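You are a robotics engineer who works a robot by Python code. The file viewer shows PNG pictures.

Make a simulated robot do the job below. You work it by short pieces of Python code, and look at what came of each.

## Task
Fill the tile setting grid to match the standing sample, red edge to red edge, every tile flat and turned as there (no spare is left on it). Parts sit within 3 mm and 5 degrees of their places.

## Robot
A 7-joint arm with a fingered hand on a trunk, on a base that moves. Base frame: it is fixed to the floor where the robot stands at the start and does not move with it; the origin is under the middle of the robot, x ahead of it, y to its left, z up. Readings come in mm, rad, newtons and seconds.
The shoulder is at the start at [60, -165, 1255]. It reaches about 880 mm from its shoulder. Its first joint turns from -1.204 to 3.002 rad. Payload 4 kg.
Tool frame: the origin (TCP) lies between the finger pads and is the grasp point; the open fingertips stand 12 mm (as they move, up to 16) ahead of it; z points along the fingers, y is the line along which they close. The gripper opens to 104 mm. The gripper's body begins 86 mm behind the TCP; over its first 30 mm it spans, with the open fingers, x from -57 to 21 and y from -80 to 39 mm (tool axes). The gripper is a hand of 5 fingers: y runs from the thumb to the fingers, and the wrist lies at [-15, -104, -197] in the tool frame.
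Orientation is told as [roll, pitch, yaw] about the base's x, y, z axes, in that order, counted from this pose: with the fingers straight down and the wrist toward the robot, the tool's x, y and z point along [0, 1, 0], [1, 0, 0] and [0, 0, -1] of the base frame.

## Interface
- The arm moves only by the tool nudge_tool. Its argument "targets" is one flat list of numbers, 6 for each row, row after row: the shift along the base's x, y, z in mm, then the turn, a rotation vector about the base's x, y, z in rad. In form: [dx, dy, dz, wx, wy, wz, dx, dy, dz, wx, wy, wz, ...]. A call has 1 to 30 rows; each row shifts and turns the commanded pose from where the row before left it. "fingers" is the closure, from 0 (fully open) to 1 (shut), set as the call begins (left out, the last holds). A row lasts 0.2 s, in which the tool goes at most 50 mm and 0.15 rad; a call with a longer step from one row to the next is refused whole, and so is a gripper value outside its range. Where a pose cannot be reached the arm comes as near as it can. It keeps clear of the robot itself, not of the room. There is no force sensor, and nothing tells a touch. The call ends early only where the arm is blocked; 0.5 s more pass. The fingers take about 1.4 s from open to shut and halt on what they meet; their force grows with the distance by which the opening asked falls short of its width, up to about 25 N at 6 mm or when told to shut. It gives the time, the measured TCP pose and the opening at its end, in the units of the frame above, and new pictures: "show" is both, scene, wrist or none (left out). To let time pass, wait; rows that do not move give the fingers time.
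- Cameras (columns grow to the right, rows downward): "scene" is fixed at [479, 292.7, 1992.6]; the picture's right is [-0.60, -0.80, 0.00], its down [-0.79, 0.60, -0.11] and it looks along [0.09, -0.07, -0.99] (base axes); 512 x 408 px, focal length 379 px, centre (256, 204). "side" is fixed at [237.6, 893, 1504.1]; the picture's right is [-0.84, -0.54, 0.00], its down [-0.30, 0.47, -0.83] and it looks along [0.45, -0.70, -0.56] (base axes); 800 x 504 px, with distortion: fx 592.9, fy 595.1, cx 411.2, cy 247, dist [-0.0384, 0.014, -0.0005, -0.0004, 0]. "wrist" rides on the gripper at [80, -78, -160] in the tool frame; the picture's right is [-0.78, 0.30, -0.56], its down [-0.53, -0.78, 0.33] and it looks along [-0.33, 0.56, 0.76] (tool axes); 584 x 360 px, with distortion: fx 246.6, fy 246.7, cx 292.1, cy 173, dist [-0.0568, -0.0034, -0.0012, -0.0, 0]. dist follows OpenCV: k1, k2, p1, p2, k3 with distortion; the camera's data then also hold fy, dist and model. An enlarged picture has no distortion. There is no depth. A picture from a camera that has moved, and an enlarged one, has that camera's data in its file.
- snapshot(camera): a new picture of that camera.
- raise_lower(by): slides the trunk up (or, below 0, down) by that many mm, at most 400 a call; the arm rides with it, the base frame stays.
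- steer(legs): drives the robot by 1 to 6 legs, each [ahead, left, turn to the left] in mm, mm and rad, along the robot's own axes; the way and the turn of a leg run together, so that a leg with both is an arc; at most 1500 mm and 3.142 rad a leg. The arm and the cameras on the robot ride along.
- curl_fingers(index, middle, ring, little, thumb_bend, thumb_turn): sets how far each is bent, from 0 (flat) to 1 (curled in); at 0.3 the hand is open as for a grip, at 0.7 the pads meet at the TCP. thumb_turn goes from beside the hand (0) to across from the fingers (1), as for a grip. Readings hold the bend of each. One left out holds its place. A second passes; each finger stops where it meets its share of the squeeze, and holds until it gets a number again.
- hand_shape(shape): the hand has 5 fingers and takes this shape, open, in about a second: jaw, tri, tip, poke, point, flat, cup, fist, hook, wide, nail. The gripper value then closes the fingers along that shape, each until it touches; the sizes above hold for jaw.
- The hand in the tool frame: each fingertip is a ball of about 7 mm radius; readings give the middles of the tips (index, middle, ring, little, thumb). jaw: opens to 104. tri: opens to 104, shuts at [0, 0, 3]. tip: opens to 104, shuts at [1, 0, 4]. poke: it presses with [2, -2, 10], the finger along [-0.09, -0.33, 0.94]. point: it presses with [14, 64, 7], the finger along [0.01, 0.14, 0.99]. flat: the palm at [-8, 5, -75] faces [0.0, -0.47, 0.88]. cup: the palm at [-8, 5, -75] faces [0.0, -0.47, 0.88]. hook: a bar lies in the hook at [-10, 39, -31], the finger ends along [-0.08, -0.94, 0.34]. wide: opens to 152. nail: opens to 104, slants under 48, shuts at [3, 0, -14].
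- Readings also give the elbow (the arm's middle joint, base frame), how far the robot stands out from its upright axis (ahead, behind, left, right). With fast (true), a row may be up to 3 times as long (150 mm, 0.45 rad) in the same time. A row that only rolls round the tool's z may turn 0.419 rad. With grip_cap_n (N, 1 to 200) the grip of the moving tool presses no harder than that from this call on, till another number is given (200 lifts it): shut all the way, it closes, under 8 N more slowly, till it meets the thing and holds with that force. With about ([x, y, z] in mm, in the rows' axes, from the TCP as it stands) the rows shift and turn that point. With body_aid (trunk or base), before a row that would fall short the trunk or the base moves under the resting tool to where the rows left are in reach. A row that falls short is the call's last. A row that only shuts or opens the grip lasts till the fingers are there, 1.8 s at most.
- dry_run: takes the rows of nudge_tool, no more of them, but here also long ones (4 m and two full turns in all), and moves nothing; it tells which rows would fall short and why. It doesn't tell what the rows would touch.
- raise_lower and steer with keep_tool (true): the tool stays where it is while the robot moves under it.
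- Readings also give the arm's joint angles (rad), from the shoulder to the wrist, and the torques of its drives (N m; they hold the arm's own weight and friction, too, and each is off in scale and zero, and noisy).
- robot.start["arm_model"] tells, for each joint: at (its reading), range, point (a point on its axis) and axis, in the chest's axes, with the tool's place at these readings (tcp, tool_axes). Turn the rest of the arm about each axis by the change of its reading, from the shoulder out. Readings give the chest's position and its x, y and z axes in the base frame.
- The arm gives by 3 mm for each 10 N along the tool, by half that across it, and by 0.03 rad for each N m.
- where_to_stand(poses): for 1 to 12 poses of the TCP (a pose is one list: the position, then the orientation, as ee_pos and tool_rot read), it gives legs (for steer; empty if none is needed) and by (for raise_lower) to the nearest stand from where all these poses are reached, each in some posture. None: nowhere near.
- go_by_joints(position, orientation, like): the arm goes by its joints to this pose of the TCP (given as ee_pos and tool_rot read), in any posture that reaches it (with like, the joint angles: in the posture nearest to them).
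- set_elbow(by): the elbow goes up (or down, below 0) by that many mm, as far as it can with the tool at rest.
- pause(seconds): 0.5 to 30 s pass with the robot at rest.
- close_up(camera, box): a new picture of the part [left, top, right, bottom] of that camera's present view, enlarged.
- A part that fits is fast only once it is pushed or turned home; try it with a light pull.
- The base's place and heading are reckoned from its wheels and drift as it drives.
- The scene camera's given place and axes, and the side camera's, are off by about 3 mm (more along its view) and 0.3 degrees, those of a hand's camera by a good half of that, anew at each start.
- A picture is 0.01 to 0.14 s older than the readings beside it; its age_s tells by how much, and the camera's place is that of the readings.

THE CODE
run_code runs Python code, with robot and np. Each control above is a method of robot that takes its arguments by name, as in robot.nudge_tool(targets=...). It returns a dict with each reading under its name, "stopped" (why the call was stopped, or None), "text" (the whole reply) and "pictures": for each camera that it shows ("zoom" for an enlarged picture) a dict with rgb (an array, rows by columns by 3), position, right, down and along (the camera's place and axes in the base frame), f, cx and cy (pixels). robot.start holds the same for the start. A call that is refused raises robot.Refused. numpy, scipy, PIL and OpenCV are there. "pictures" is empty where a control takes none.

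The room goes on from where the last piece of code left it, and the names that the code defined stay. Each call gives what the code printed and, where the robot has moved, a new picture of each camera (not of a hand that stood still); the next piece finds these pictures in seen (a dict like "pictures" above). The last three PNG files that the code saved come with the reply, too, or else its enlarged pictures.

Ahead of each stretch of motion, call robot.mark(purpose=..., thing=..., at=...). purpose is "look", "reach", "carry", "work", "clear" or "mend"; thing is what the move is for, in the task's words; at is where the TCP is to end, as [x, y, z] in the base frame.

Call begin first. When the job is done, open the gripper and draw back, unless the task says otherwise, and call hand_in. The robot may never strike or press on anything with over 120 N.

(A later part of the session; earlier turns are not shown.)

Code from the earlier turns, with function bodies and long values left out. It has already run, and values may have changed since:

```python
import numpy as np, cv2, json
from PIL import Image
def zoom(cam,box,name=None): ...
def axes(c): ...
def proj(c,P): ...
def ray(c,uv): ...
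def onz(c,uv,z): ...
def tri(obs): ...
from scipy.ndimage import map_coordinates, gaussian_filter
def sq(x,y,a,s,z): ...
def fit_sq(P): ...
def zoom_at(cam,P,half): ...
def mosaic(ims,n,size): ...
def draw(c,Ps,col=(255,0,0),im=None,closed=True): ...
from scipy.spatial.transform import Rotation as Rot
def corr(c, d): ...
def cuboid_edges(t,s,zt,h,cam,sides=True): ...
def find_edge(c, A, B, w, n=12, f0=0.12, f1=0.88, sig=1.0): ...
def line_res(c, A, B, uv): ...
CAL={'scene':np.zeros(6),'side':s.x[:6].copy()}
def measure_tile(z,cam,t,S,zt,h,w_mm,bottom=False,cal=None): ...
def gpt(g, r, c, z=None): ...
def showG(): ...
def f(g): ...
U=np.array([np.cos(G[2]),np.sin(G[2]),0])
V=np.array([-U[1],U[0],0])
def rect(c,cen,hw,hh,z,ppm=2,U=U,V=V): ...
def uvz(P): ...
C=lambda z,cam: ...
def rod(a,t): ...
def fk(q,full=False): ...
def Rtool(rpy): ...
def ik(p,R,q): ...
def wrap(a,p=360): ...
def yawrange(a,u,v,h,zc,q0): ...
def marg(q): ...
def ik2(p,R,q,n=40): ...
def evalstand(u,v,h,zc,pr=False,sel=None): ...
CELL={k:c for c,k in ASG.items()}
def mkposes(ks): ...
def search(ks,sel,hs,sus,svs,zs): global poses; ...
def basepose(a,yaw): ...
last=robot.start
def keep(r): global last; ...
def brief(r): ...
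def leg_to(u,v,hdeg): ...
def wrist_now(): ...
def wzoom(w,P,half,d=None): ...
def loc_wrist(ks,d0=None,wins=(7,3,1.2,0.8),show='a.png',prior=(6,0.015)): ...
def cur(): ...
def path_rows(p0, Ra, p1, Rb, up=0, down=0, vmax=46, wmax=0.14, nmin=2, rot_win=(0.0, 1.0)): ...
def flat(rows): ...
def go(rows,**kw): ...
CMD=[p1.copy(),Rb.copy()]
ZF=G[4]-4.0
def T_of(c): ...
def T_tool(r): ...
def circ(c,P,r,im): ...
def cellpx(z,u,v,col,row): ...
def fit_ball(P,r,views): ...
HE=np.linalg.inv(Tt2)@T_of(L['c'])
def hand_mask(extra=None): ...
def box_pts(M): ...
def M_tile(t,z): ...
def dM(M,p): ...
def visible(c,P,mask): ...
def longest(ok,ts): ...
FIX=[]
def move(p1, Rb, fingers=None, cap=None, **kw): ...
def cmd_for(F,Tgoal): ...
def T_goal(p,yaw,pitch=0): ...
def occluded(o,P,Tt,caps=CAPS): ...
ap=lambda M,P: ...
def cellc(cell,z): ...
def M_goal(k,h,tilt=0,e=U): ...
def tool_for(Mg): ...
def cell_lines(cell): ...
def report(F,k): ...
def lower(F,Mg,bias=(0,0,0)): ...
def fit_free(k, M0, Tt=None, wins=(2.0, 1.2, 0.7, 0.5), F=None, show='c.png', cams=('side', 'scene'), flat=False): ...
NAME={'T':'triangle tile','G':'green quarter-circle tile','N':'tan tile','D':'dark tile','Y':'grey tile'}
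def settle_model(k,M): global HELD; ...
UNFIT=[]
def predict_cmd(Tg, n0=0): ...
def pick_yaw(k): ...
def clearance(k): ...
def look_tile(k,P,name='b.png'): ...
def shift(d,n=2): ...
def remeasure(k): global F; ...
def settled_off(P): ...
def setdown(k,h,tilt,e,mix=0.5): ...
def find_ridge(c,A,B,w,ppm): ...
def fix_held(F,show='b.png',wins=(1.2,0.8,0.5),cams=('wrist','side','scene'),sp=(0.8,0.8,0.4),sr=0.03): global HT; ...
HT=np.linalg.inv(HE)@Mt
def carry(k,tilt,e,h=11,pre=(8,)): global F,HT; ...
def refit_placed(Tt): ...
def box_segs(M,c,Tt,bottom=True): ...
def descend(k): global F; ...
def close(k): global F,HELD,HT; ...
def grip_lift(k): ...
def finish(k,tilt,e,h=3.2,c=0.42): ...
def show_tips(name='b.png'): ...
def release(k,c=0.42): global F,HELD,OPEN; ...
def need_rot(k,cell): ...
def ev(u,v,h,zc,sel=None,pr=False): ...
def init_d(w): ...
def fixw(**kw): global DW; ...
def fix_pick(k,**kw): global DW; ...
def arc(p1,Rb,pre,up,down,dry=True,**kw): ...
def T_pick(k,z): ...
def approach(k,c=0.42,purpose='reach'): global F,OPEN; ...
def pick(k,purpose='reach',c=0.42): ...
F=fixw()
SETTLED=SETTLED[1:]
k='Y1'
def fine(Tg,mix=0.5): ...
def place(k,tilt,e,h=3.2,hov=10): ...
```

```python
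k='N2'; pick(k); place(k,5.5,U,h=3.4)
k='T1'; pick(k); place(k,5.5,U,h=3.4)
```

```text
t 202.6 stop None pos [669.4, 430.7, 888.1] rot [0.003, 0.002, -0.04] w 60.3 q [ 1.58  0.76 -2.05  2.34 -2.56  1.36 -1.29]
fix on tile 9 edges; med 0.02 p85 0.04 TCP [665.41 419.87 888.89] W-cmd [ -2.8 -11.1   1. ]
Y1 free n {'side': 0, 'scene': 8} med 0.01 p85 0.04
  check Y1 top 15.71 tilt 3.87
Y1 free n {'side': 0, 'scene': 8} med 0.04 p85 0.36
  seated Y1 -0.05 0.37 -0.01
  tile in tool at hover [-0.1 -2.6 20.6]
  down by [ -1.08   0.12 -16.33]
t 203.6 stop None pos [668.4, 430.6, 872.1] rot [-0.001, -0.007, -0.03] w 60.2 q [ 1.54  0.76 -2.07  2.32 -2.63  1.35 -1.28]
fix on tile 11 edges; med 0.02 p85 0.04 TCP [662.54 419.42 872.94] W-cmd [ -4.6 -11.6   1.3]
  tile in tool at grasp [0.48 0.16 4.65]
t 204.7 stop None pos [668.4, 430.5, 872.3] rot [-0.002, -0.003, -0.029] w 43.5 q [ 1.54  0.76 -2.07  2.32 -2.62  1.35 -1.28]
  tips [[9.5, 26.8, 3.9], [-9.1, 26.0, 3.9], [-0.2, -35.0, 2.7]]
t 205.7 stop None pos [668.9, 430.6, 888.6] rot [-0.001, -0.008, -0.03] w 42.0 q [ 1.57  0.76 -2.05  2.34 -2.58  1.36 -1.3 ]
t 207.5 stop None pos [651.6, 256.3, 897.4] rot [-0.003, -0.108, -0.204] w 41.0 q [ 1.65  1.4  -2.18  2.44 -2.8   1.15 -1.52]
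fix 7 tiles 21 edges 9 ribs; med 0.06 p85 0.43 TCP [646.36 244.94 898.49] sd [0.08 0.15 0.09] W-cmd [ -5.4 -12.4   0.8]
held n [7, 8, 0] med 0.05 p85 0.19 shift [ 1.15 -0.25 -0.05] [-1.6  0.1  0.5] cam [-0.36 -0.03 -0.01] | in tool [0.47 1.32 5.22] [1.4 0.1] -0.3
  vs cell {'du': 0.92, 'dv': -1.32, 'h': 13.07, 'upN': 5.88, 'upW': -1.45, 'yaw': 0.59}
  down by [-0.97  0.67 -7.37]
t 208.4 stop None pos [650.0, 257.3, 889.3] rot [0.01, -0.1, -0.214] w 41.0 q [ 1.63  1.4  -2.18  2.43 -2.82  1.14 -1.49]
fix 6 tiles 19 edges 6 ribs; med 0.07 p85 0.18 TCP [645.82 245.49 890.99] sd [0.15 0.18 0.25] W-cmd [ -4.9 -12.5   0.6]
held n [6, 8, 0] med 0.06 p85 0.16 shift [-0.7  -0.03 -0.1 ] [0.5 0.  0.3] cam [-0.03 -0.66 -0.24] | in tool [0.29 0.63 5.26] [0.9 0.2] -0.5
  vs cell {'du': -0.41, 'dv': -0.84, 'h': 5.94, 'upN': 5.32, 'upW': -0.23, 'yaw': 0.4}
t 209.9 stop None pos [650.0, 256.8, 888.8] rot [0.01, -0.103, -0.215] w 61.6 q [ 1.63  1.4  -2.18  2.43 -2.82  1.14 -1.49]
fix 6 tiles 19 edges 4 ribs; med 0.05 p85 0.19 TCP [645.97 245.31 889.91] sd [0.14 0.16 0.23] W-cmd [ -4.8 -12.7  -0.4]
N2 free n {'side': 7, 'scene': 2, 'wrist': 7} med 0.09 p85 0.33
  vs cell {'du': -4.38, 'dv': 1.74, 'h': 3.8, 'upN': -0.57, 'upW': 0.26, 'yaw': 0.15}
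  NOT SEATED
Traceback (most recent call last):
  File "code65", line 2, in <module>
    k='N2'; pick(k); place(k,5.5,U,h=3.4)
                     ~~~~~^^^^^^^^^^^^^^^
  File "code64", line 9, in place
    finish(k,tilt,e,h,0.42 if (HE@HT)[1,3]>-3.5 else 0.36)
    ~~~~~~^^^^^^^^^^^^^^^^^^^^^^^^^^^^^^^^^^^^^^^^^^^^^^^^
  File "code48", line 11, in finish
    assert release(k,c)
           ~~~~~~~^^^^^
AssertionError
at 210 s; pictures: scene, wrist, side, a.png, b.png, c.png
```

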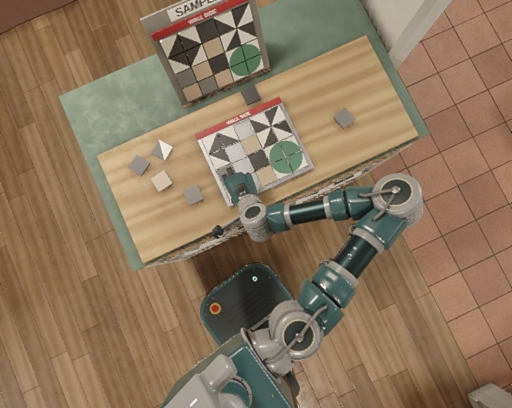

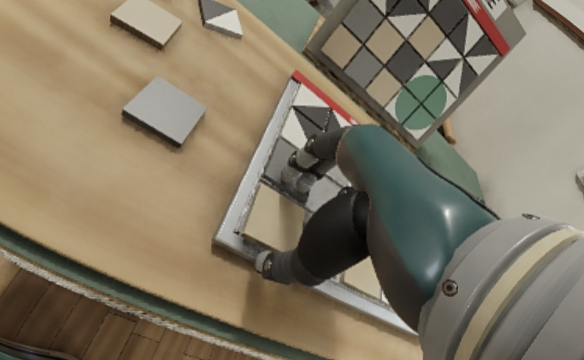

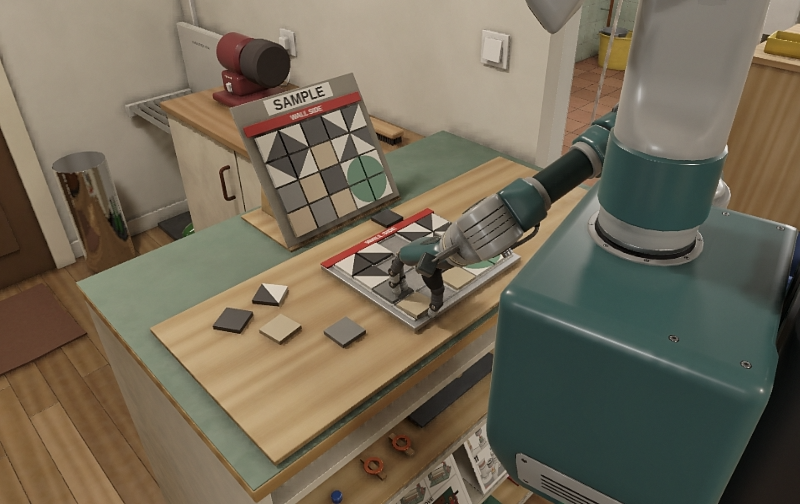

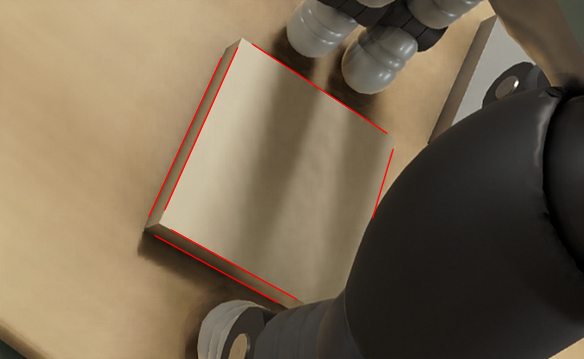

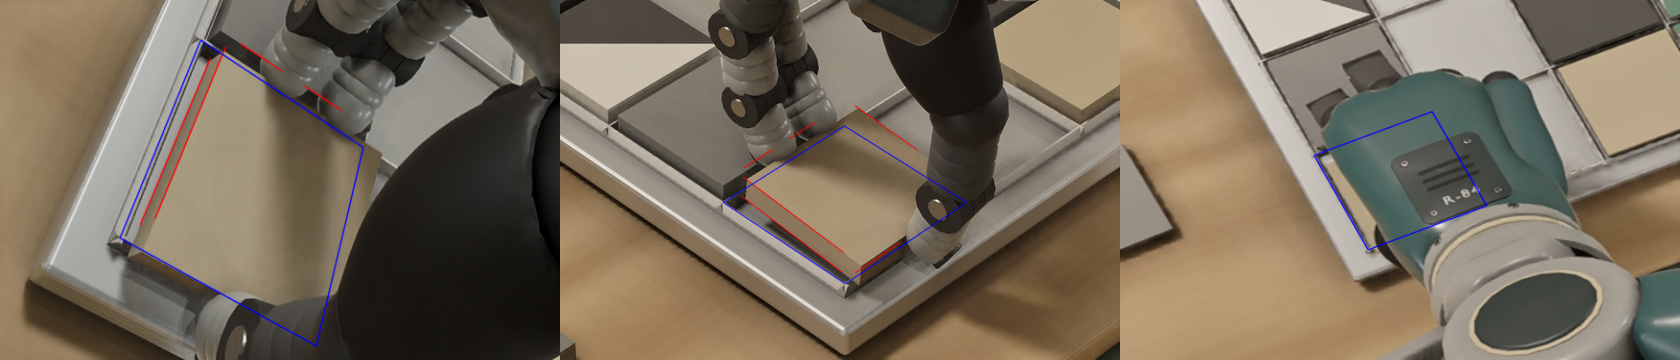

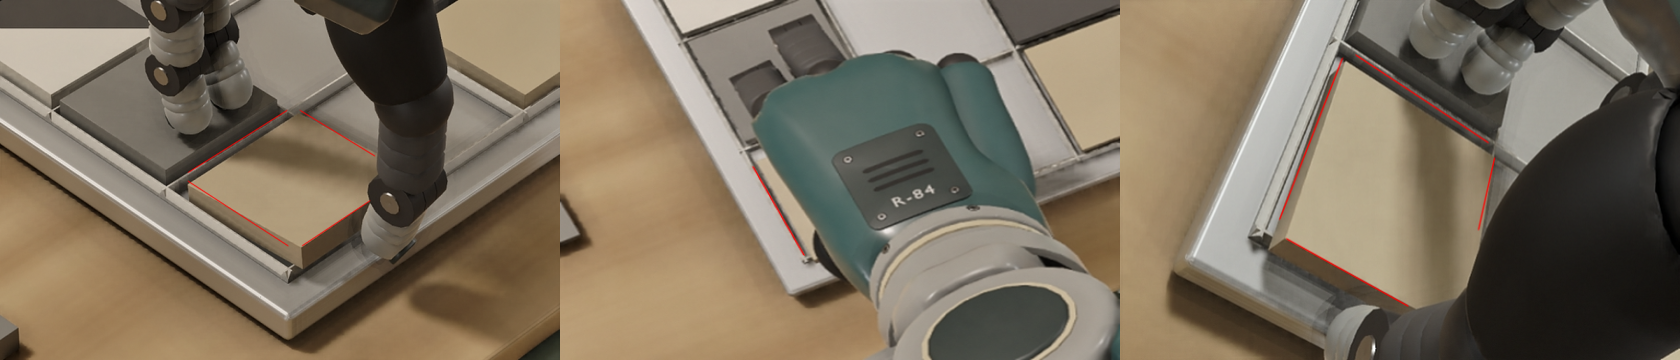

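```python
M0=M_goal(k,0,5,-U); M0[:3,3]+=-5*U
HELD=k; HT=np.linalg.inv(T_of(F['c']))@M0
F=fixw()
M,_=fit_free(k,M0,F['T'],F=F,wins=(2,1.2,.8,.5)); o=report({'M':M},k)
print('tile in tool',np.round((np.linalg.inv(F['T'])@M)[:3,3],2)); print(last['fingertips'])
for Q in ([8.8,37.4,4],[-8,37.6,4],[0,-38.5,3.3]): print(uvz(ap(F['T'],Q))-uvz(cellc(CELL[k],ZF)))
zs=zoom_at('side',M[:3,3],26); c=corr(zs,CAL['side']); im=draw(c,list(box_pts(M)))
for Q,rr in zip(([8.8,37.4,4],[-8,37.6,4],[0,-38.5,3.3]),(6.7,6.9,7.3)): circ(c,ap(F['T'],Q),rr,im)
Image.fromarray(np.vstack([im,zs['rgb']])).save('b.png')
```

```text
fix 6 tiles 19 edges 2 ribs; med 0.05 p85 0.16 TCP [646.02 245.35 889.83] sd [0.13 0.16 0.22] W-cmd [ -4.7 -12.7  -0.5]
N2 free n {'side': 6, 'scene': 2, 'wrist': 6} med 0.06 p85 0.22
  vs cell {'du': -7.26, 'dv': 1.66, 'h': 4.39, 'upN': -5.22, 'upW': -0.04, 'yaw': 0.19}
tile in tool [ 3.03 -4.91  4.73]
[[9.3, 37.3, 3.8], [-8.9, 37.7, 4.6], [-24.3, -6.1, -57.2], [-35.0, -7.4, -62.6], [0.2, -37.9, 2.5]]
[35.5  7.3 17.2]
[35.7 -9.5 17.1]
[-40.1  -1.4  10.3]
at 210 s; pictures: c.png, b.png
```

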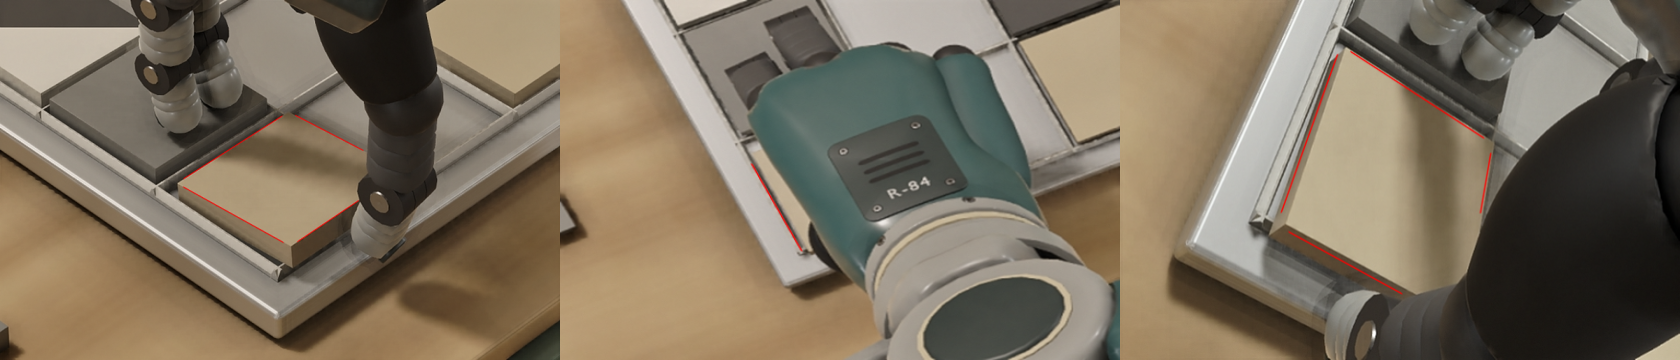

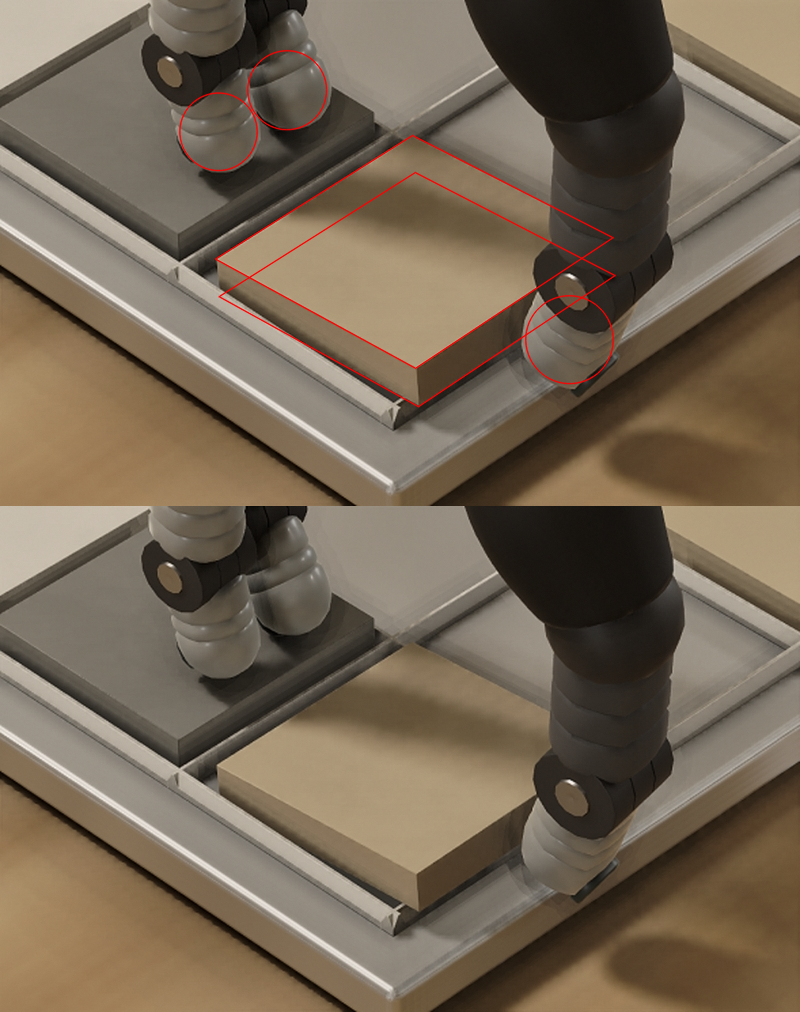

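```python
robot.mark(purpose='mend',thing=NAME[k[0]],at=[float(x) for x in CMD[0]+8.5*U])
shift(8.5*U+[0,0,0.4],4)
HT=np.linalg.inv(T_of(F['c']))@M_goal(k,0); HT=np.linalg.inv(dM(T_of(F['c']),np.r_[8.5*U,0,0,0]))@M_goal(k,0)
F=fixw()
M,_=fit_free(k,M_goal(k,0),F['T'],F=F,wins=(1.6,1.0,.6)); o=report({'M':M},k)
zs=zoom_at('side',M[:3,3],26); c=corr(zs,CAL['side']); Image.fromarray(draw(c,[box_pts(M_goal(k,0))[0]])).save('b.png')
```

```text
t 211.0 stop None pos [659.3, 255.3, 890.2] rot [0.01, -0.103, -0.215] w 61.7 q [ 1.63  1.39 -2.17  2.41 -2.8   1.12 -1.5 ]
fix 5 tiles 17 edges 4 ribs; med 0.04 p85 0.18 TCP [653.49 243.82 890.55] sd [0.13 0.16 0.22] W-cmd [ -5.6 -12.4  -0.2]
N2 free n {'side': 6, 'scene': 2, 'wrist': 6} med 0.02 p85 0.22
  vs cell {'du': -1.4, 'dv': 1.67, 'h': 1.82, 'upN': -0.14, 'upW': -0.07, 'yaw': -0.09}
at 211 s; pictures: scene, wrist, side, c.png, b.png
```

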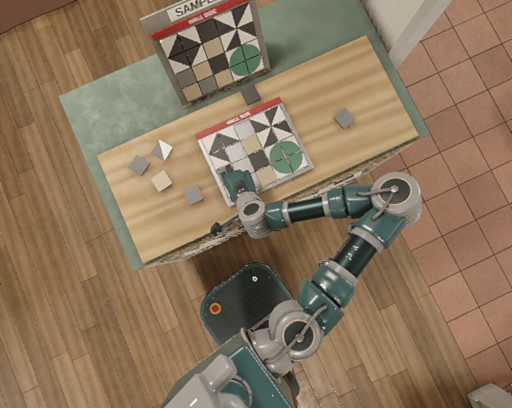

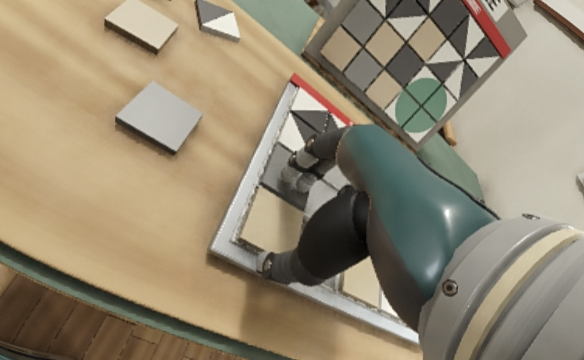

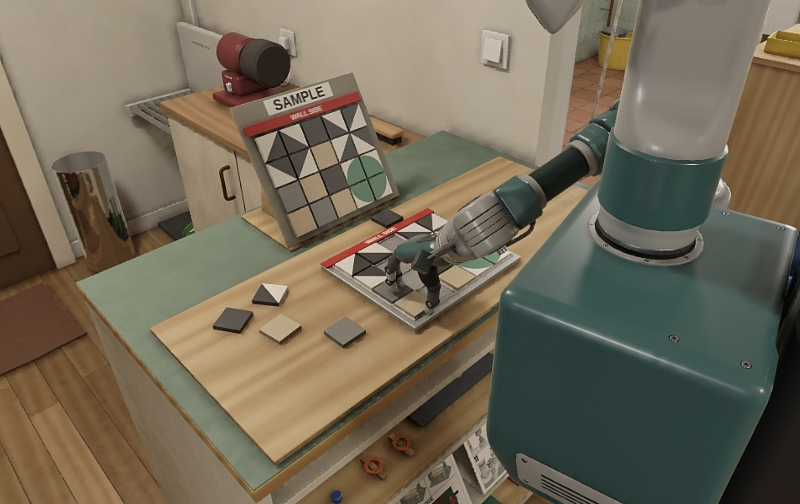

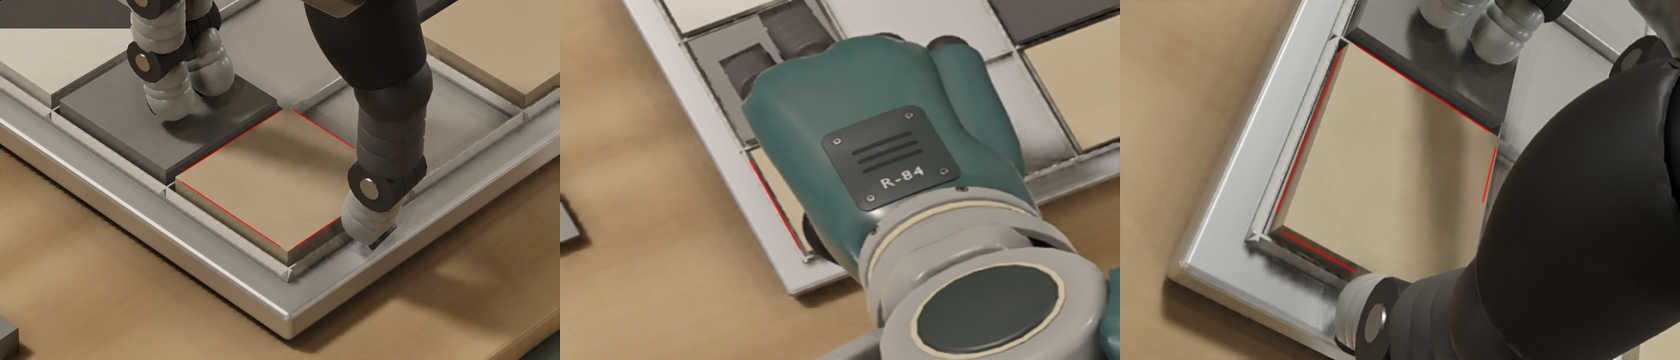

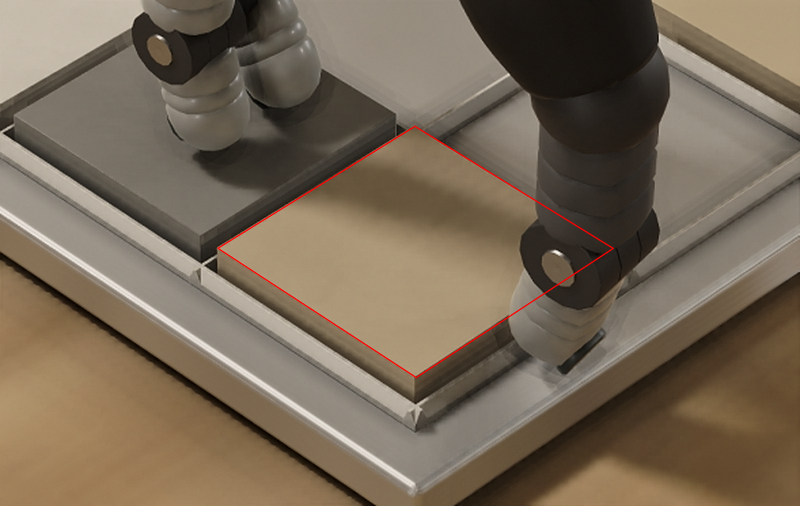

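```python
settle_model(k,M_goal(k,0))
def coarse_held(F):
    global HT
    Tc=T_of(F['c']); M0=Tc@HT; Mt=np.linalg.inv(F['T'])@M0
    cs=[corr(wzoom(F['w'],M0[:3,3],52,F['d']),F['d']),corr(zoom_at('side',M0[:3,3],32),CAL['side'])]
    gx_,gy_=np.meshgrid(np.arange(-2.5,2.6,.25),np.arange(-8,2.6,.25)-Mt[1,3]); D=np.c_[gx_.ravel(),gy_.ravel(),np.full(gx_.size,4.75-Mt[2,3])]; Dw=D@F['T'][:3,:3].T; sc=np.zeros(len(D))
    for c in cs:
        gy,gx=np.gradient(gaussian_filter(c['rgb'].astype(float),(2,2,0)),axis=(0,1)); P=[];N=[]
        for a,b,dz in box_segs(M0,c,F['T']):
            Q=ap(M0,a+np.linspace(0,1,6)[:,None]*(b-a)); uv=proj(c,Q); t=uv[-1]-uv[0]; t/=np.linalg.norm(t); P.append(Q); N+=[[-t[1],t[0]]]*6
        if not P: continue
        P=np.vstack(P); uv=proj(c,(P[None]+Dw[:,None]).reshape(-1,3))-.5; Nn=np.tile(np.array(N),(len(D),1))
        gg=np.sqrt(sum((map_coordinates(gx[...,j],[uv[:,1],uv[:,0]],order=1)*Nn[:,0]+map_coordinates(gy[...,j],[uv[:,1],uv[:,0]],order=1)*Nn[:,1])**2 for j in range(3)))
        sc+=np.sqrt(np.minimum(gg,15)).reshape(len(D),-1).mean(1)
    i=sc.argmax(); far=np.linalg.norm(D-D[i],axis=1)>1.8; tp=last['fingertips']
    print('  coarse in hand',np.round(Mt[:3,3]+D[i],2),'score',round(sc[i],2),'next',round(sc[far].max(),2),'| fingers say y',round(((tp[0][1]+tp[1][1])/2+tp[4][1])/2+.4,1))
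    HT=np.linalg.inv(Tc)@dM(M0,np.r_[Dw[i],0,0,0]); return ((tp[0][1]+tp[1][1])/2+tp[4][1])/2+.4
def carry(k,tilt,e,h=11,pre=(8,)):
    global F,HT
    tp=last['fingertips']; Mt=HE@HT; Mt[1,3]=0.3*Mt[1,3]+0.7*(((tp[0][1]+tp[1][1])/2+tp[4][1])/2+.4); HT=np.linalg.inv(HE)@Mt
    Tg=tool_for(M_goal(k,h,tilt,e)); p1,Rb=predict_cmd(Tg)
    robot.mark(purpose='carry',thing=NAME[k[0]],at=[float(x) for x in p1-[0,0,h-3]])
    r=arc(p1,Rb,list(pre),32,28); assert r['width']>38
    F=fixw(); F['extra']=cell_lines(CELL[k]); yf=coarse_held(F); F=fix_held(F,wins=(1.3,1.0,.6,.5),sp=(1,1,.5))
    o=report(F,k); assert abs((HE@HT)[1,3]-yf)<2.2,'fit and fingers disagree'; return o
k='T1'; pick(k); place(k,5.5,U,h=3.4)
```

```text
t 213.7 stop None pos [887.5, 358.0, 885.3] rot [0.0, -0.001, 0.418] w 62.1 q [ 1.65  0.74 -2.07  1.5  -1.84  0.53 -2.58]
fix on tile 9 edges; med 0.06 p85 0.16 TCP [881.96 345.91 887.74] W-cmd [ -4.8 -12.9   0.1]
N2 free n {'side': 8, 'scene': 6} med 0.02 p85 0.07
  check N2 top -0.15 tilt 0.31
N2 free n {'side': 8, 'scene': 6} med 0.03 p85 0.13
  seated N2 0.24 0.19 0.0
  tile in tool at hover [ 1.3  0.  19.5]
  down by [ -0.04   0.95 -15.62]
t 214.7 stop None pos [887.4, 358.5, 873.3] rot [-0.001, -0.003, 0.418] w 62.1 q [ 1.62  0.73 -2.07  1.49 -1.87  0.51 -2.56]
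fix on tile 11 edges; med 0.05 p85 0.1 TCP [882.25 346.61 872.94] W-cmd [ -4.5 -13.1   0.9]
  tile in tool at grasp [ 0.82 -0.59  4.65]
t 215.8 stop None pos [886.8, 359.0, 873.4] rot [0.0, -0.003, 0.418] w 43.6 q [ 1.62  0.73 -2.07  1.49 -1.87  0.51 -2.56]
  tips [[8.9, 26.3, 4.7], [-9.5, 27.0, 3.7], [-0.9, -34.6, 4.4]]
t 217.0 stop None pos [886.6, 357.7, 888.4] rot [0.0, -0.001, 0.418] w 41.6 q [ 1.65  0.74 -2.07  1.51 -1.85  0.54 -2.57]
t 220.0 stop None pos [747.1, 181.5, 896.1] rot [0.003, -0.1, -0.21] w 41.6 q [ 1.61  1.37 -2.03  2.06 -2.57  0.87 -1.78]
fix 8 tiles 18 edges 1 ribs; med 0.09 p85 0.31 TCP [741.27 171.88 896.52] sd [0.08 0.08 0.12] W-cmd [ -4.1 -11.6  -1.3]
  coarse in hand [-0.18 -3.75  4.75] score 5.57 next 4.51 | fingers say y -3.7
held n [9, 9, 0] med 0.03 p85 0.09 shift [-0.09  0.3   0.32] [-1.3 -0.   0.7] cam [ 0.26  0.47 -0.32] | in tool [ 0.09 -3.87  4.42] [ 1.1 -0.2] -0.9
  vs cell {'du': -0.22, 'dv': -1.38, 'h': 11.75, 'upN': 5.98, 'upW': -1.4, 'yaw': 0.82}
  down by [ 0.81  0.64 -6.96]
t 220.9 stop None pos [747.3, 181.9, 891.2] rot [0.018, -0.095, -0.224] w 41.6 q [ 1.6   1.36 -2.03  2.05 -2.58  0.86 -1.75]
fix 8 tiles 19 edges 1 ribs; med 0.11 p85 0.25 TCP [741.5  172.42 891.33] sd [0.07 0.13 0.15] W-cmd [ -4.6 -11.7   0.5]
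held n [9, 9, 0] med 0.05 p85 0.12 shift [-0.04  0.12  0.15] [-0.2 -0.1 -0.1] cam [ 0.01  0.43 -0.15] | in tool [ 0.2  -3.93  4.27] [ 1.3 -0.4] -0.8
  vs cell {'du': -0.14, 'dv': -0.49, 'h': 6.62, 'upN': 5.68, 'upW': -0.46, 'yaw': -0.31}
t 222.4 stop None pos [747.4, 182.4, 890.7] rot [0.016, -0.095, -0.224] w 67.3 q [ 1.6   1.36 -2.03  2.05 -2.58  0.86 -1.75]
fix 8 tiles 19 edges 1 ribs; med 0.11 p85 0.4 TCP [741.85 172.44 890.37] sd [0.08 0.09 0.11] W-cmd [ -4.3 -11.7  -0.5]
T1 free n {'side': 6, 'scene': 0, 'wrist': 6} med 0.04 p85 0.09
  vs cell {'du': -0.21, 'dv': 0.82, 'h': 0.6, 'upN': -0.09, 'upW': -0.1, 'yaw': 0.71}
  SEATED
at 222 s; pictures: scene, wrist, side, a.png, b.png, c.png
```

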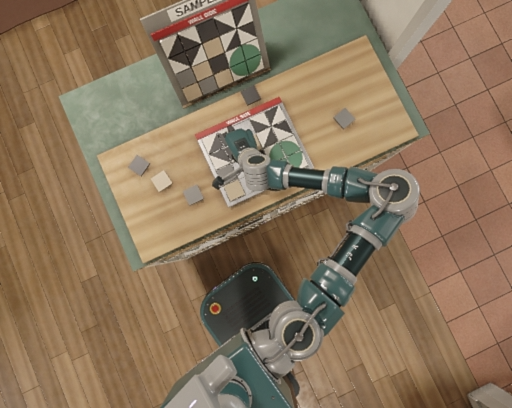

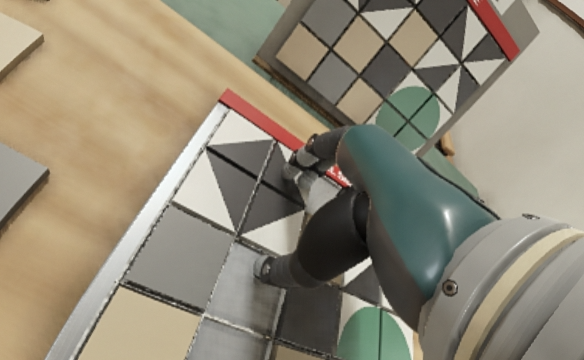

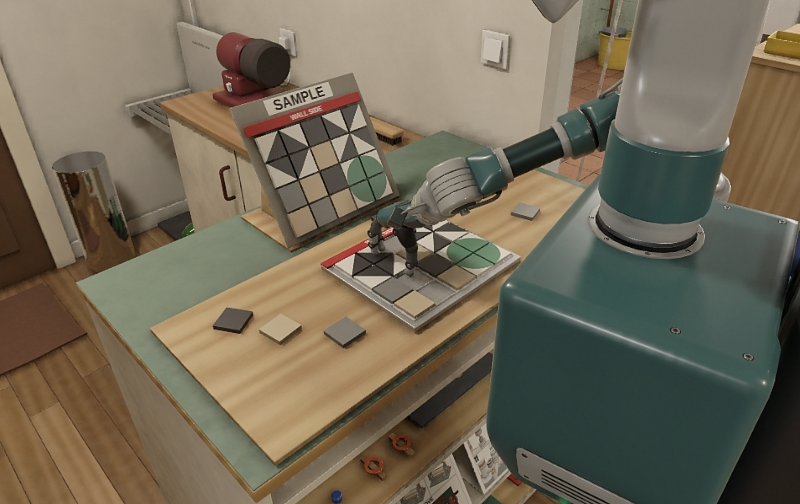

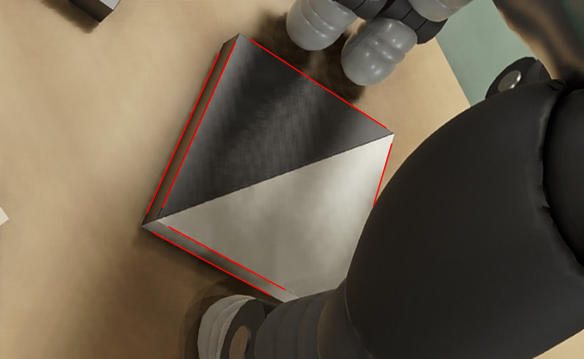

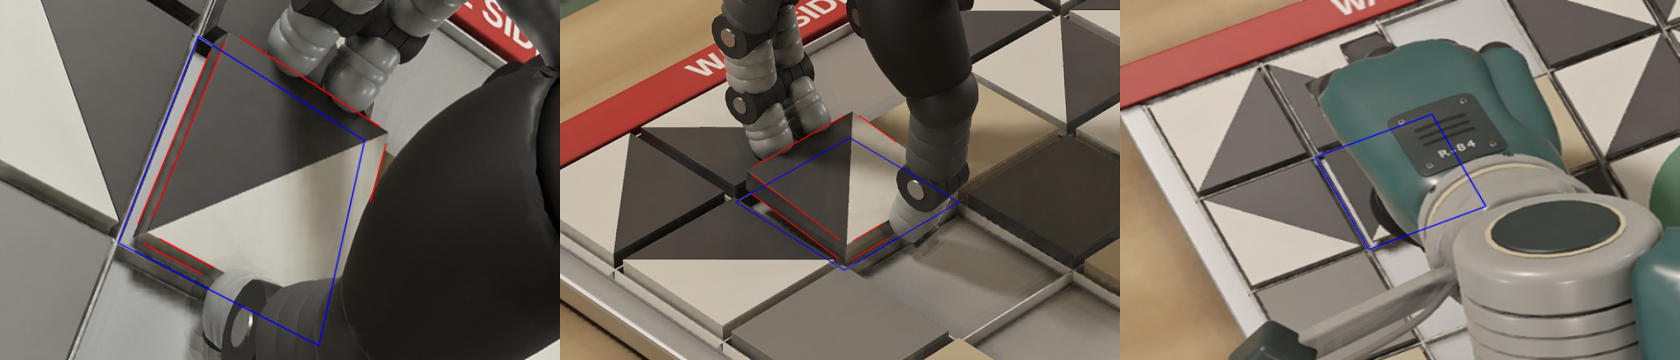

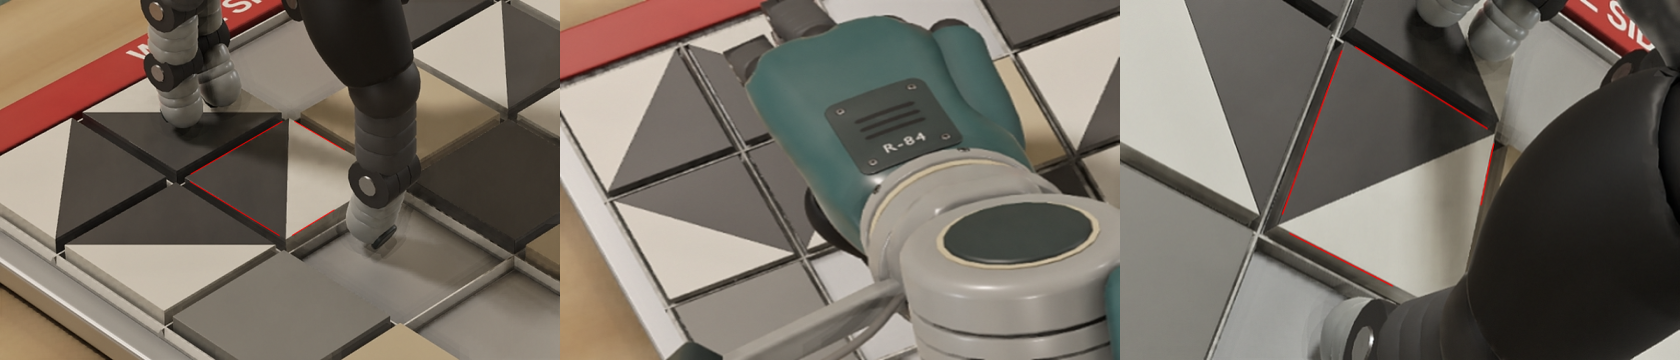

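```python
UNFIT.extend(['Y1'])
k='N1'; pick(k); place(k,5.5,U,h=3.4)
```

```text
t 224.6 stop None pos [812.3, 412.4, 888.6] rot [0.001, -0.002, -0.055] w 60.9 q [ 1.59  0.7  -1.97  1.87 -2.39  1.08 -1.59]
fix on tile 9 edges; med 0.02 p85 0.03 TCP [807.12 401.19 888.91] W-cmd [ -3.4 -13.2   1.4]
T1 free n {'side': 8, 'scene': 5} med 0.04 p85 0.23
  check T1 top -0.06 tilt 0.09
T1 free n {'side': 8, 'scene': 5} med 0.03 p85 0.36
  seated T1 0.42 0.11 0.68
Y1 free n {'side': 8, 'scene': 4} med 0.03 p85 0.38
  check Y1 top 0.91 tilt 0.12
Y1 free n {'side': 8, 'scene': 4} med 0.03 p85 0.43
  seated Y1 0.56 -0.01 0.31
  tile in tool at hover [ 1.7 -2.  20.6]
  down by [ -0.71   1.01 -16.26]
t 225.6 stop None pos [812.6, 412.7, 871.6] rot [0.003, -0.006, -0.049] w 61.0 q [ 1.55  0.69 -1.98  1.86 -2.43  1.06 -1.58]
fix on tile 10 edges; med 0.01 p85 0.05 TCP [807.04 402.54 872.77] W-cmd [ -2.8 -12.9   1.5]
  tile in tool at grasp [ 0.28 -1.88  4.48]
t 226.7 stop None pos [812.2, 413.0, 871.9] rot [0.003, -0.004, -0.047] w 43.6 q [ 1.55  0.69 -1.98  1.86 -2.43  1.06 -1.58]
  tips [[9.3, 27.4, 5.0], [-9.4, 27.8, 4.1], [0.2, -33.2, 2.6]]
t 227.8 stop None pos [810.9, 416.2, 887.6] rot [0.001, -0.004, -0.049] w 41.3 q [ 1.58  0.7  -1.97  1.88 -2.39  1.08 -1.6 ]
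t 230.1 stop None pos [693.9, 195.6, 897.7] rot [-0.002, -0.099, -0.205] w 41.3 q [ 1.61  1.48 -2.08  2.24 -2.67  0.93 -1.72]
fix 8 tiles 21 edges 11 ribs; med 0.09 p85 0.3 TCP [688.51 183.42 896.92] sd [0.07 0.1  0.08] W-cmd [ -5.9 -12.1  -0.9]
  coarse in hand [-0.22 -2.5   4.75] score 6.18 next 5.19 | fingers say y -3.2
held n [8, 9, 0] med 0.02 p85 0.05 shift [-0.25 -0.15  0.1 ] [-1.5 -0.8  0.4] cam [-0.27 -0.31 -0.01] | in tool [-0.42 -2.7   4.63] [ 1.2 -1. ] -0.3
  vs cell {'du': -0.67, 'dv': -1.36, 'h': 11.85, 'upN': 6.55, 'upW': -1.17, 'yaw': 0.53}
  down by [ 0.55  0.62 -7.06]
t 231.0 stop None pos [695.5, 195.9, 891.9] rot [0.01, -0.094, -0.215] w 41.3 q [ 1.59  1.47 -2.08  2.22 -2.68  0.92 -1.7 ]
fix 8 tiles 22 edges 4 ribs; med 0.09 p85 0.36 TCP [689.89 183.37 891.58] sd [0.07 0.14 0.08] W-cmd [ -5.1 -12.8   0.9]
held n [8, 9, 0] med 0.02 p85 0.05 shift [ 0.02 -0.06 -0.13] [ 0.1 -0.1  0.1] cam [-0.09  0.06  0.03] | in tool [-0.47 -2.68  4.76] [ 1.1 -1.1] -0.3
  vs cell {'du': 0.48, 'dv': -1.19, 'h': 6.24, 'upN': 6.29, 'upW': -0.59, 'yaw': 0.05}
t 232.5 stop None pos [695.6, 195.7, 892.3] rot [0.01, -0.094, -0.216] w 60.5 q [ 1.6   1.47 -2.08  2.22 -2.68  0.92 -1.7 ]
fix 8 tiles 22 edges 4 ribs; med 0.12 p85 0.25 TCP [690.25 184.13 891.17] sd [0.08 0.1  0.09] W-cmd [ -4.7 -12.    0.4]
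N1 free n {'side': 6, 'scene': 0, 'wrist': 6} med 0.04 p85 0.09
  vs cell {'du': -0.73, 'dv': 0.47, 'h': 0.84, 'upN': -0.1, 'upW': 0.0, 'yaw': -0.42}
  SEATED
at 233 s; pictures: scene, wrist, side, a.png, b.png, c.png
```

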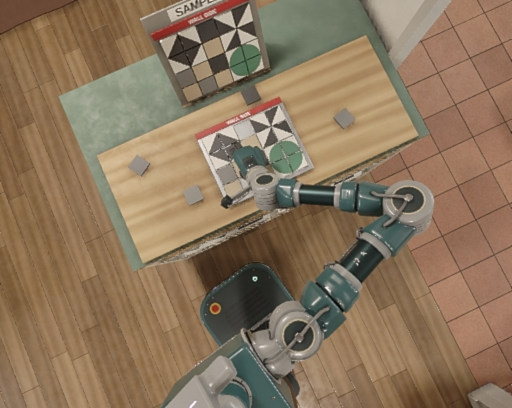

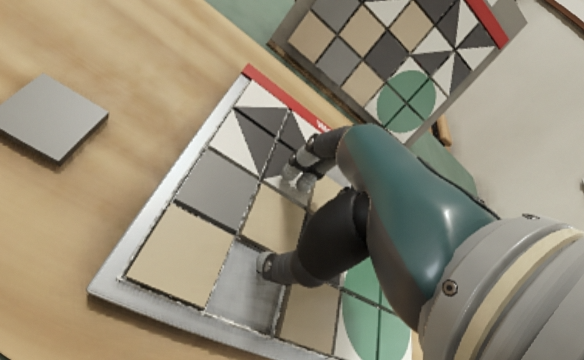

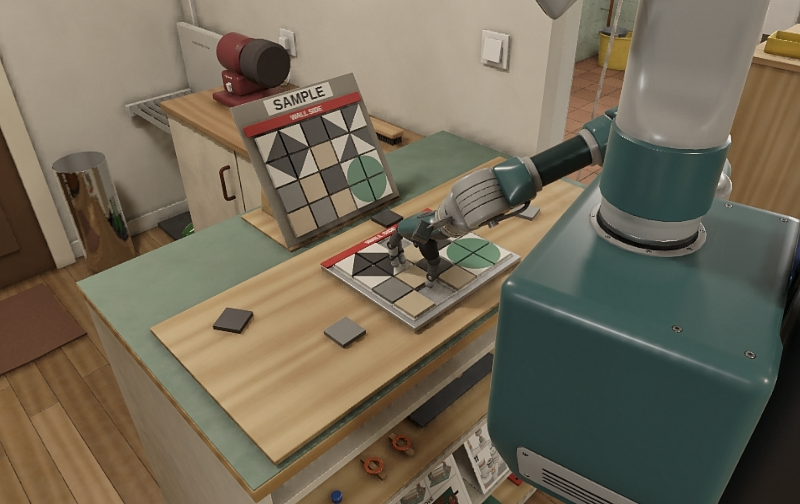

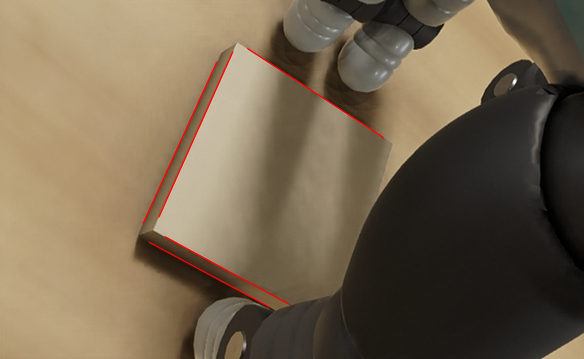

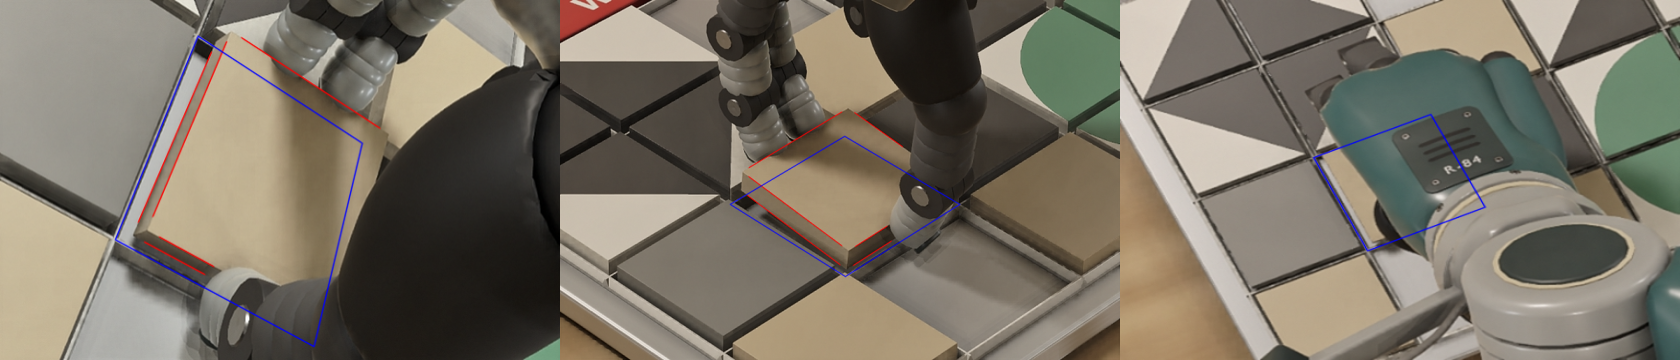

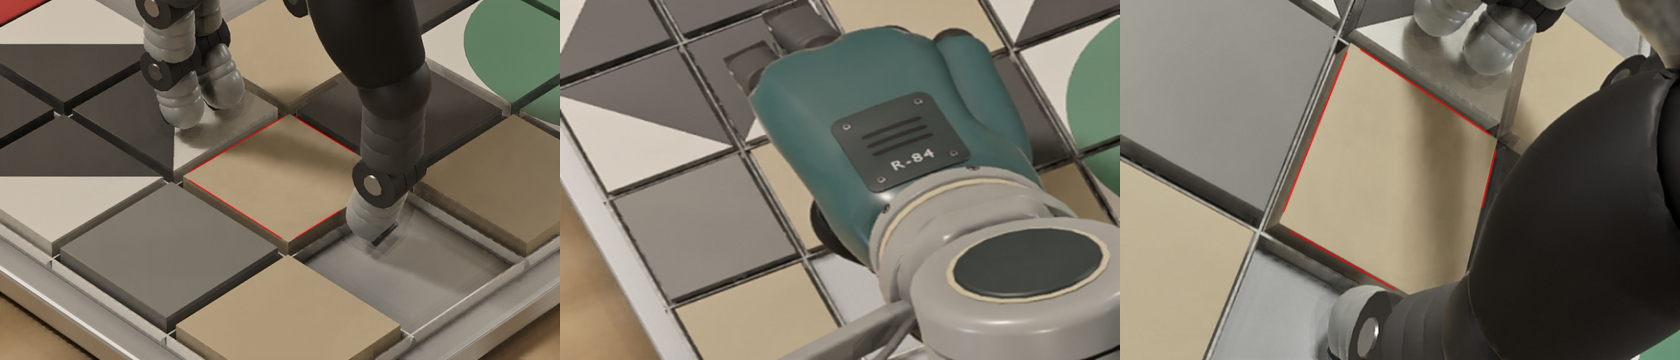

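```python
k='D1'; pick(k); o=carry(k,3.7,-U,h=10.5); assert F['q85']<0.3
o=setdown(k,5.0,3.7,-U,mix=0.45)
```

```text
t 235.4 stop None pos [890.1, 441.2, 887.0] rot [0.0, -0.004, 0.351] w 60.5 q [ 1.63  0.57 -2.02  1.51 -2.04  0.66 -2.24]
fix on tile 9 edges; med 0.04 p85 0.11 TCP [886.68 428.64 889.19] W-cmd [ -3.8 -13.5   1.9]
N1 free n {'side': 8, 'scene': 4} med 0.01 p85 0.22
  check N1 top 0.67 tilt 0.11
N1 free n {'side': 8, 'scene': 4} med 0.03 p85 0.41
  seated N1 0.0 -0.37 -0.44
  tile in tool at hover [ 1.4 -1.  20.9]
  down by [ -0.51   0.5  -16.39]
t 236.4 stop None pos [891.9, 440.5, 872.5] rot [0.001, -0.006, 0.351] w 60.8 q [ 1.6   0.56 -2.02  1.49 -2.07  0.64 -2.22]
fix on tile 11 edges; med 0.04 p85 0.09 TCP [886.69 429.15 872.45] W-cmd [ -3.3 -13.5   1.5]
  tile in tool at grasp [ 0.81 -1.13  4.16]
t 237.5 stop None pos [891.4, 440.7, 872.6] rot [0.001, -0.002, 0.351] w 45.4 q [ 1.6   0.56 -2.02  1.49 -2.06  0.64 -2.22]
  tips [[8.8, 24.7, 4.3], [-9.4, 26.3, 4.5], [-1.6, -34.6, 3.4]]
t 238.6 stop None pos [890.8, 441.2, 887.7] rot [0.001, -0.004, 0.351] w 41.8 q [ 1.63  0.57 -2.01  1.51 -2.04  0.66 -2.24]
t 241.3 stop None pos [787.3, 121.3, 895.5] rot [-0.001, 0.064, -0.213] w 41.6 q [ 1.78  1.28 -2.13  1.74 -2.07  0.78 -2.22]
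fix 8 tiles 24 edges 0 ribs; med 0.11 p85 0.26 TCP [782.27 109.12 895.24] sd [0.07 0.07 0.12] W-cmd [ -4.8 -12.4  -1.5]
  coarse in hand [ 0.56 -4.5   4.75] score 4.25 next 3.88 | fingers say y -4.0
held n [9, 9, 2] med 0.06 p85 0.12 shift [ 0.24 -0.26  0.28] [-4.6  1.6  1.2] cam [-0.03  0.01 -0.05] | in tool [ 0.36 -4.23  4.46] [4.7 0.6] -0.8
  vs cell {'du': -1.04, 'dv': -1.9, 'h': 10.8, 'upN': -4.04, 'upW': -4.58, 'yaw': 1.02}
  down by [ 1.    0.28 -5.33]
t 242.1 stop None pos [789.3, 120.5, 890.6] rot [0.047, 0.061, -0.223] w 41.6 q [ 1.76  1.29 -2.13  1.72 -2.04  0.74 -2.22]
fix 8 tiles 25 edges 0 ribs; med 0.08 p85 0.32 TCP [783.09 109.5  891.58] sd [0.07 0.05 0.13] W-cmd [ -5.  -12.3   0.2]
held n [9, 9, 2] med 0.06 p85 0.2 shift [-0.03 -0.05 -0.01] [-0.3  0.1 -0. ] cam [-0.09  0.38 -0.2 ] | in tool [ 0.3  -4.25  4.46] [5.  0.7] -0.8
  vs cell {'du': -0.42, 'dv': -0.92, 'h': 7.24, 'upN': -4.12, 'upW': -2.34, 'yaw': 0.26}
at 242 s; pictures: scene, wrist, side, a.png, b.png
```

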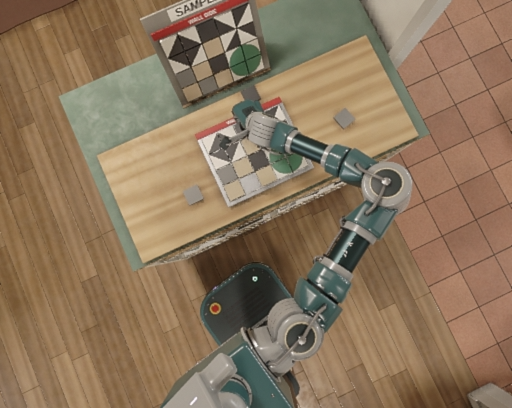

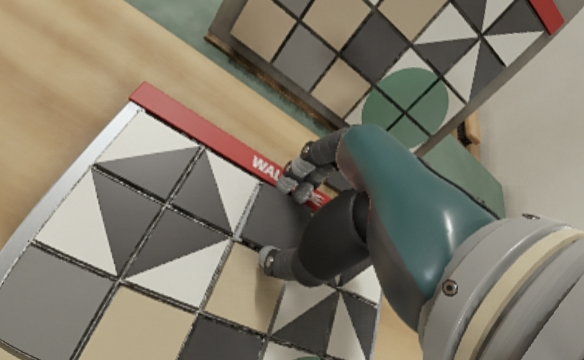

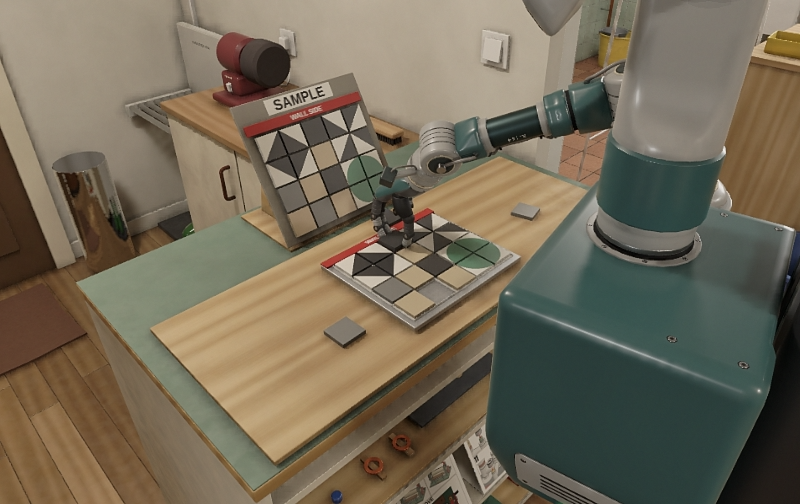

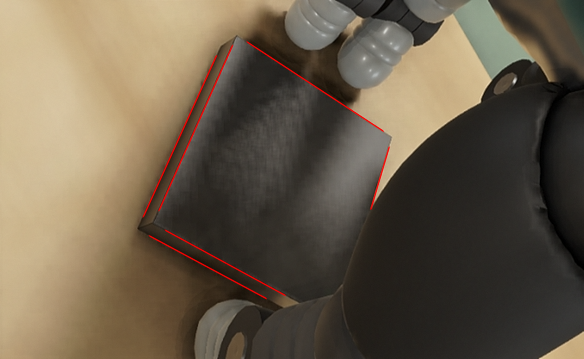

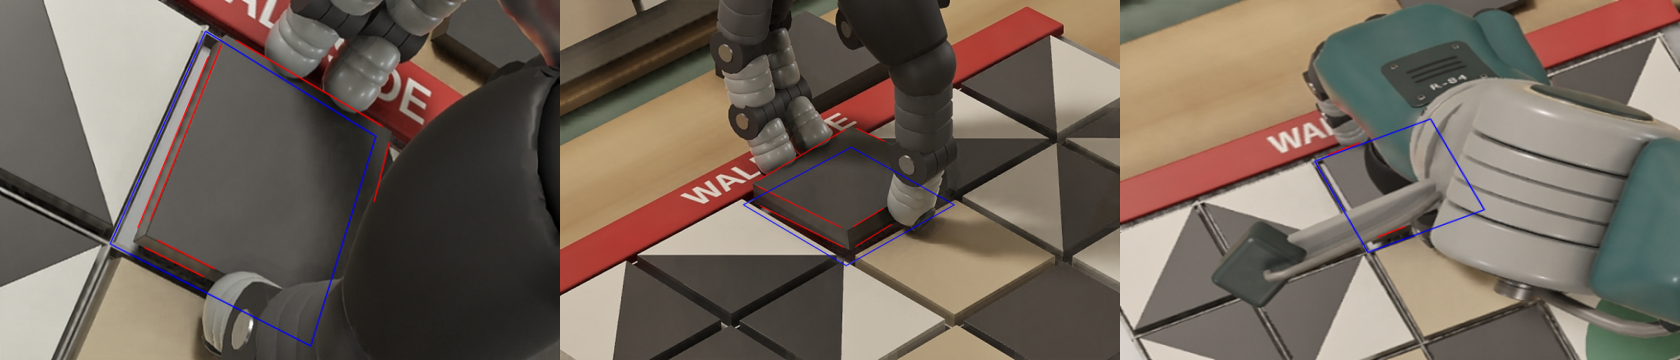

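```python
shift(0.75*V+0.1*U+[0,0,-0.3],1); o=remeasure(k); SETTLED[-1]=FIX[-1]
assert max(abs(o['du']+.3),abs(o['dv']+.15))<0.9
ok=release(k,0.37)
```

```text
t 242.7 stop None pos [788.6, 120.9, 890.5] rot [0.047, 0.061, -0.223] w 41.7 q [ 1.76  1.29 -2.13  1.72 -2.04  0.74 -2.22]
fix 8 tiles 25 edges 0 ribs; med 0.08 p85 0.31 TCP [783.39 110.36 891.29] sd [0.07 0.06 0.12] W-cmd [ -5.  -12.2   0.2]
held n [9, 8, 2] med 0.06 p85 0.29 shift [ 0.04 -0.03 -0.07] [-0.1  0.1  0. ] cam [-0.09  0.29 -0.15] | in tool [ 0.28 -4.2   4.52] [5.1 0.8] -0.8
  vs cell {'du': -0.27, 'dv': -0.07, 'h': 6.84, 'upN': -4.22, 'upW': -2.49, 'yaw': 0.32}
t 244.2 stop None pos [788.1, 121.3, 890.9] rot [0.045, 0.058, -0.225] w 65.7 q [ 1.76  1.29 -2.13  1.72 -2.04  0.74 -2.22]
fix 8 tiles 25 edges 0 ribs; med 0.09 p85 0.31 TCP [782.84 110.68 891.73] sd [0.07 0.06 0.12] W-cmd [ -5.5 -11.8   0.7]
D1 free n {'side': 6, 'scene': 2, 'wrist': 6} med 0.06 p85 0.18
  vs cell {'du': 0.21, 'dv': -0.12, 'h': -0.14, 'upN': 0.12, 'upW': -0.25, 'yaw': -0.47}
  SEATED
at 244 s; pictures: scene, wrist, side, b.png, c.png
```

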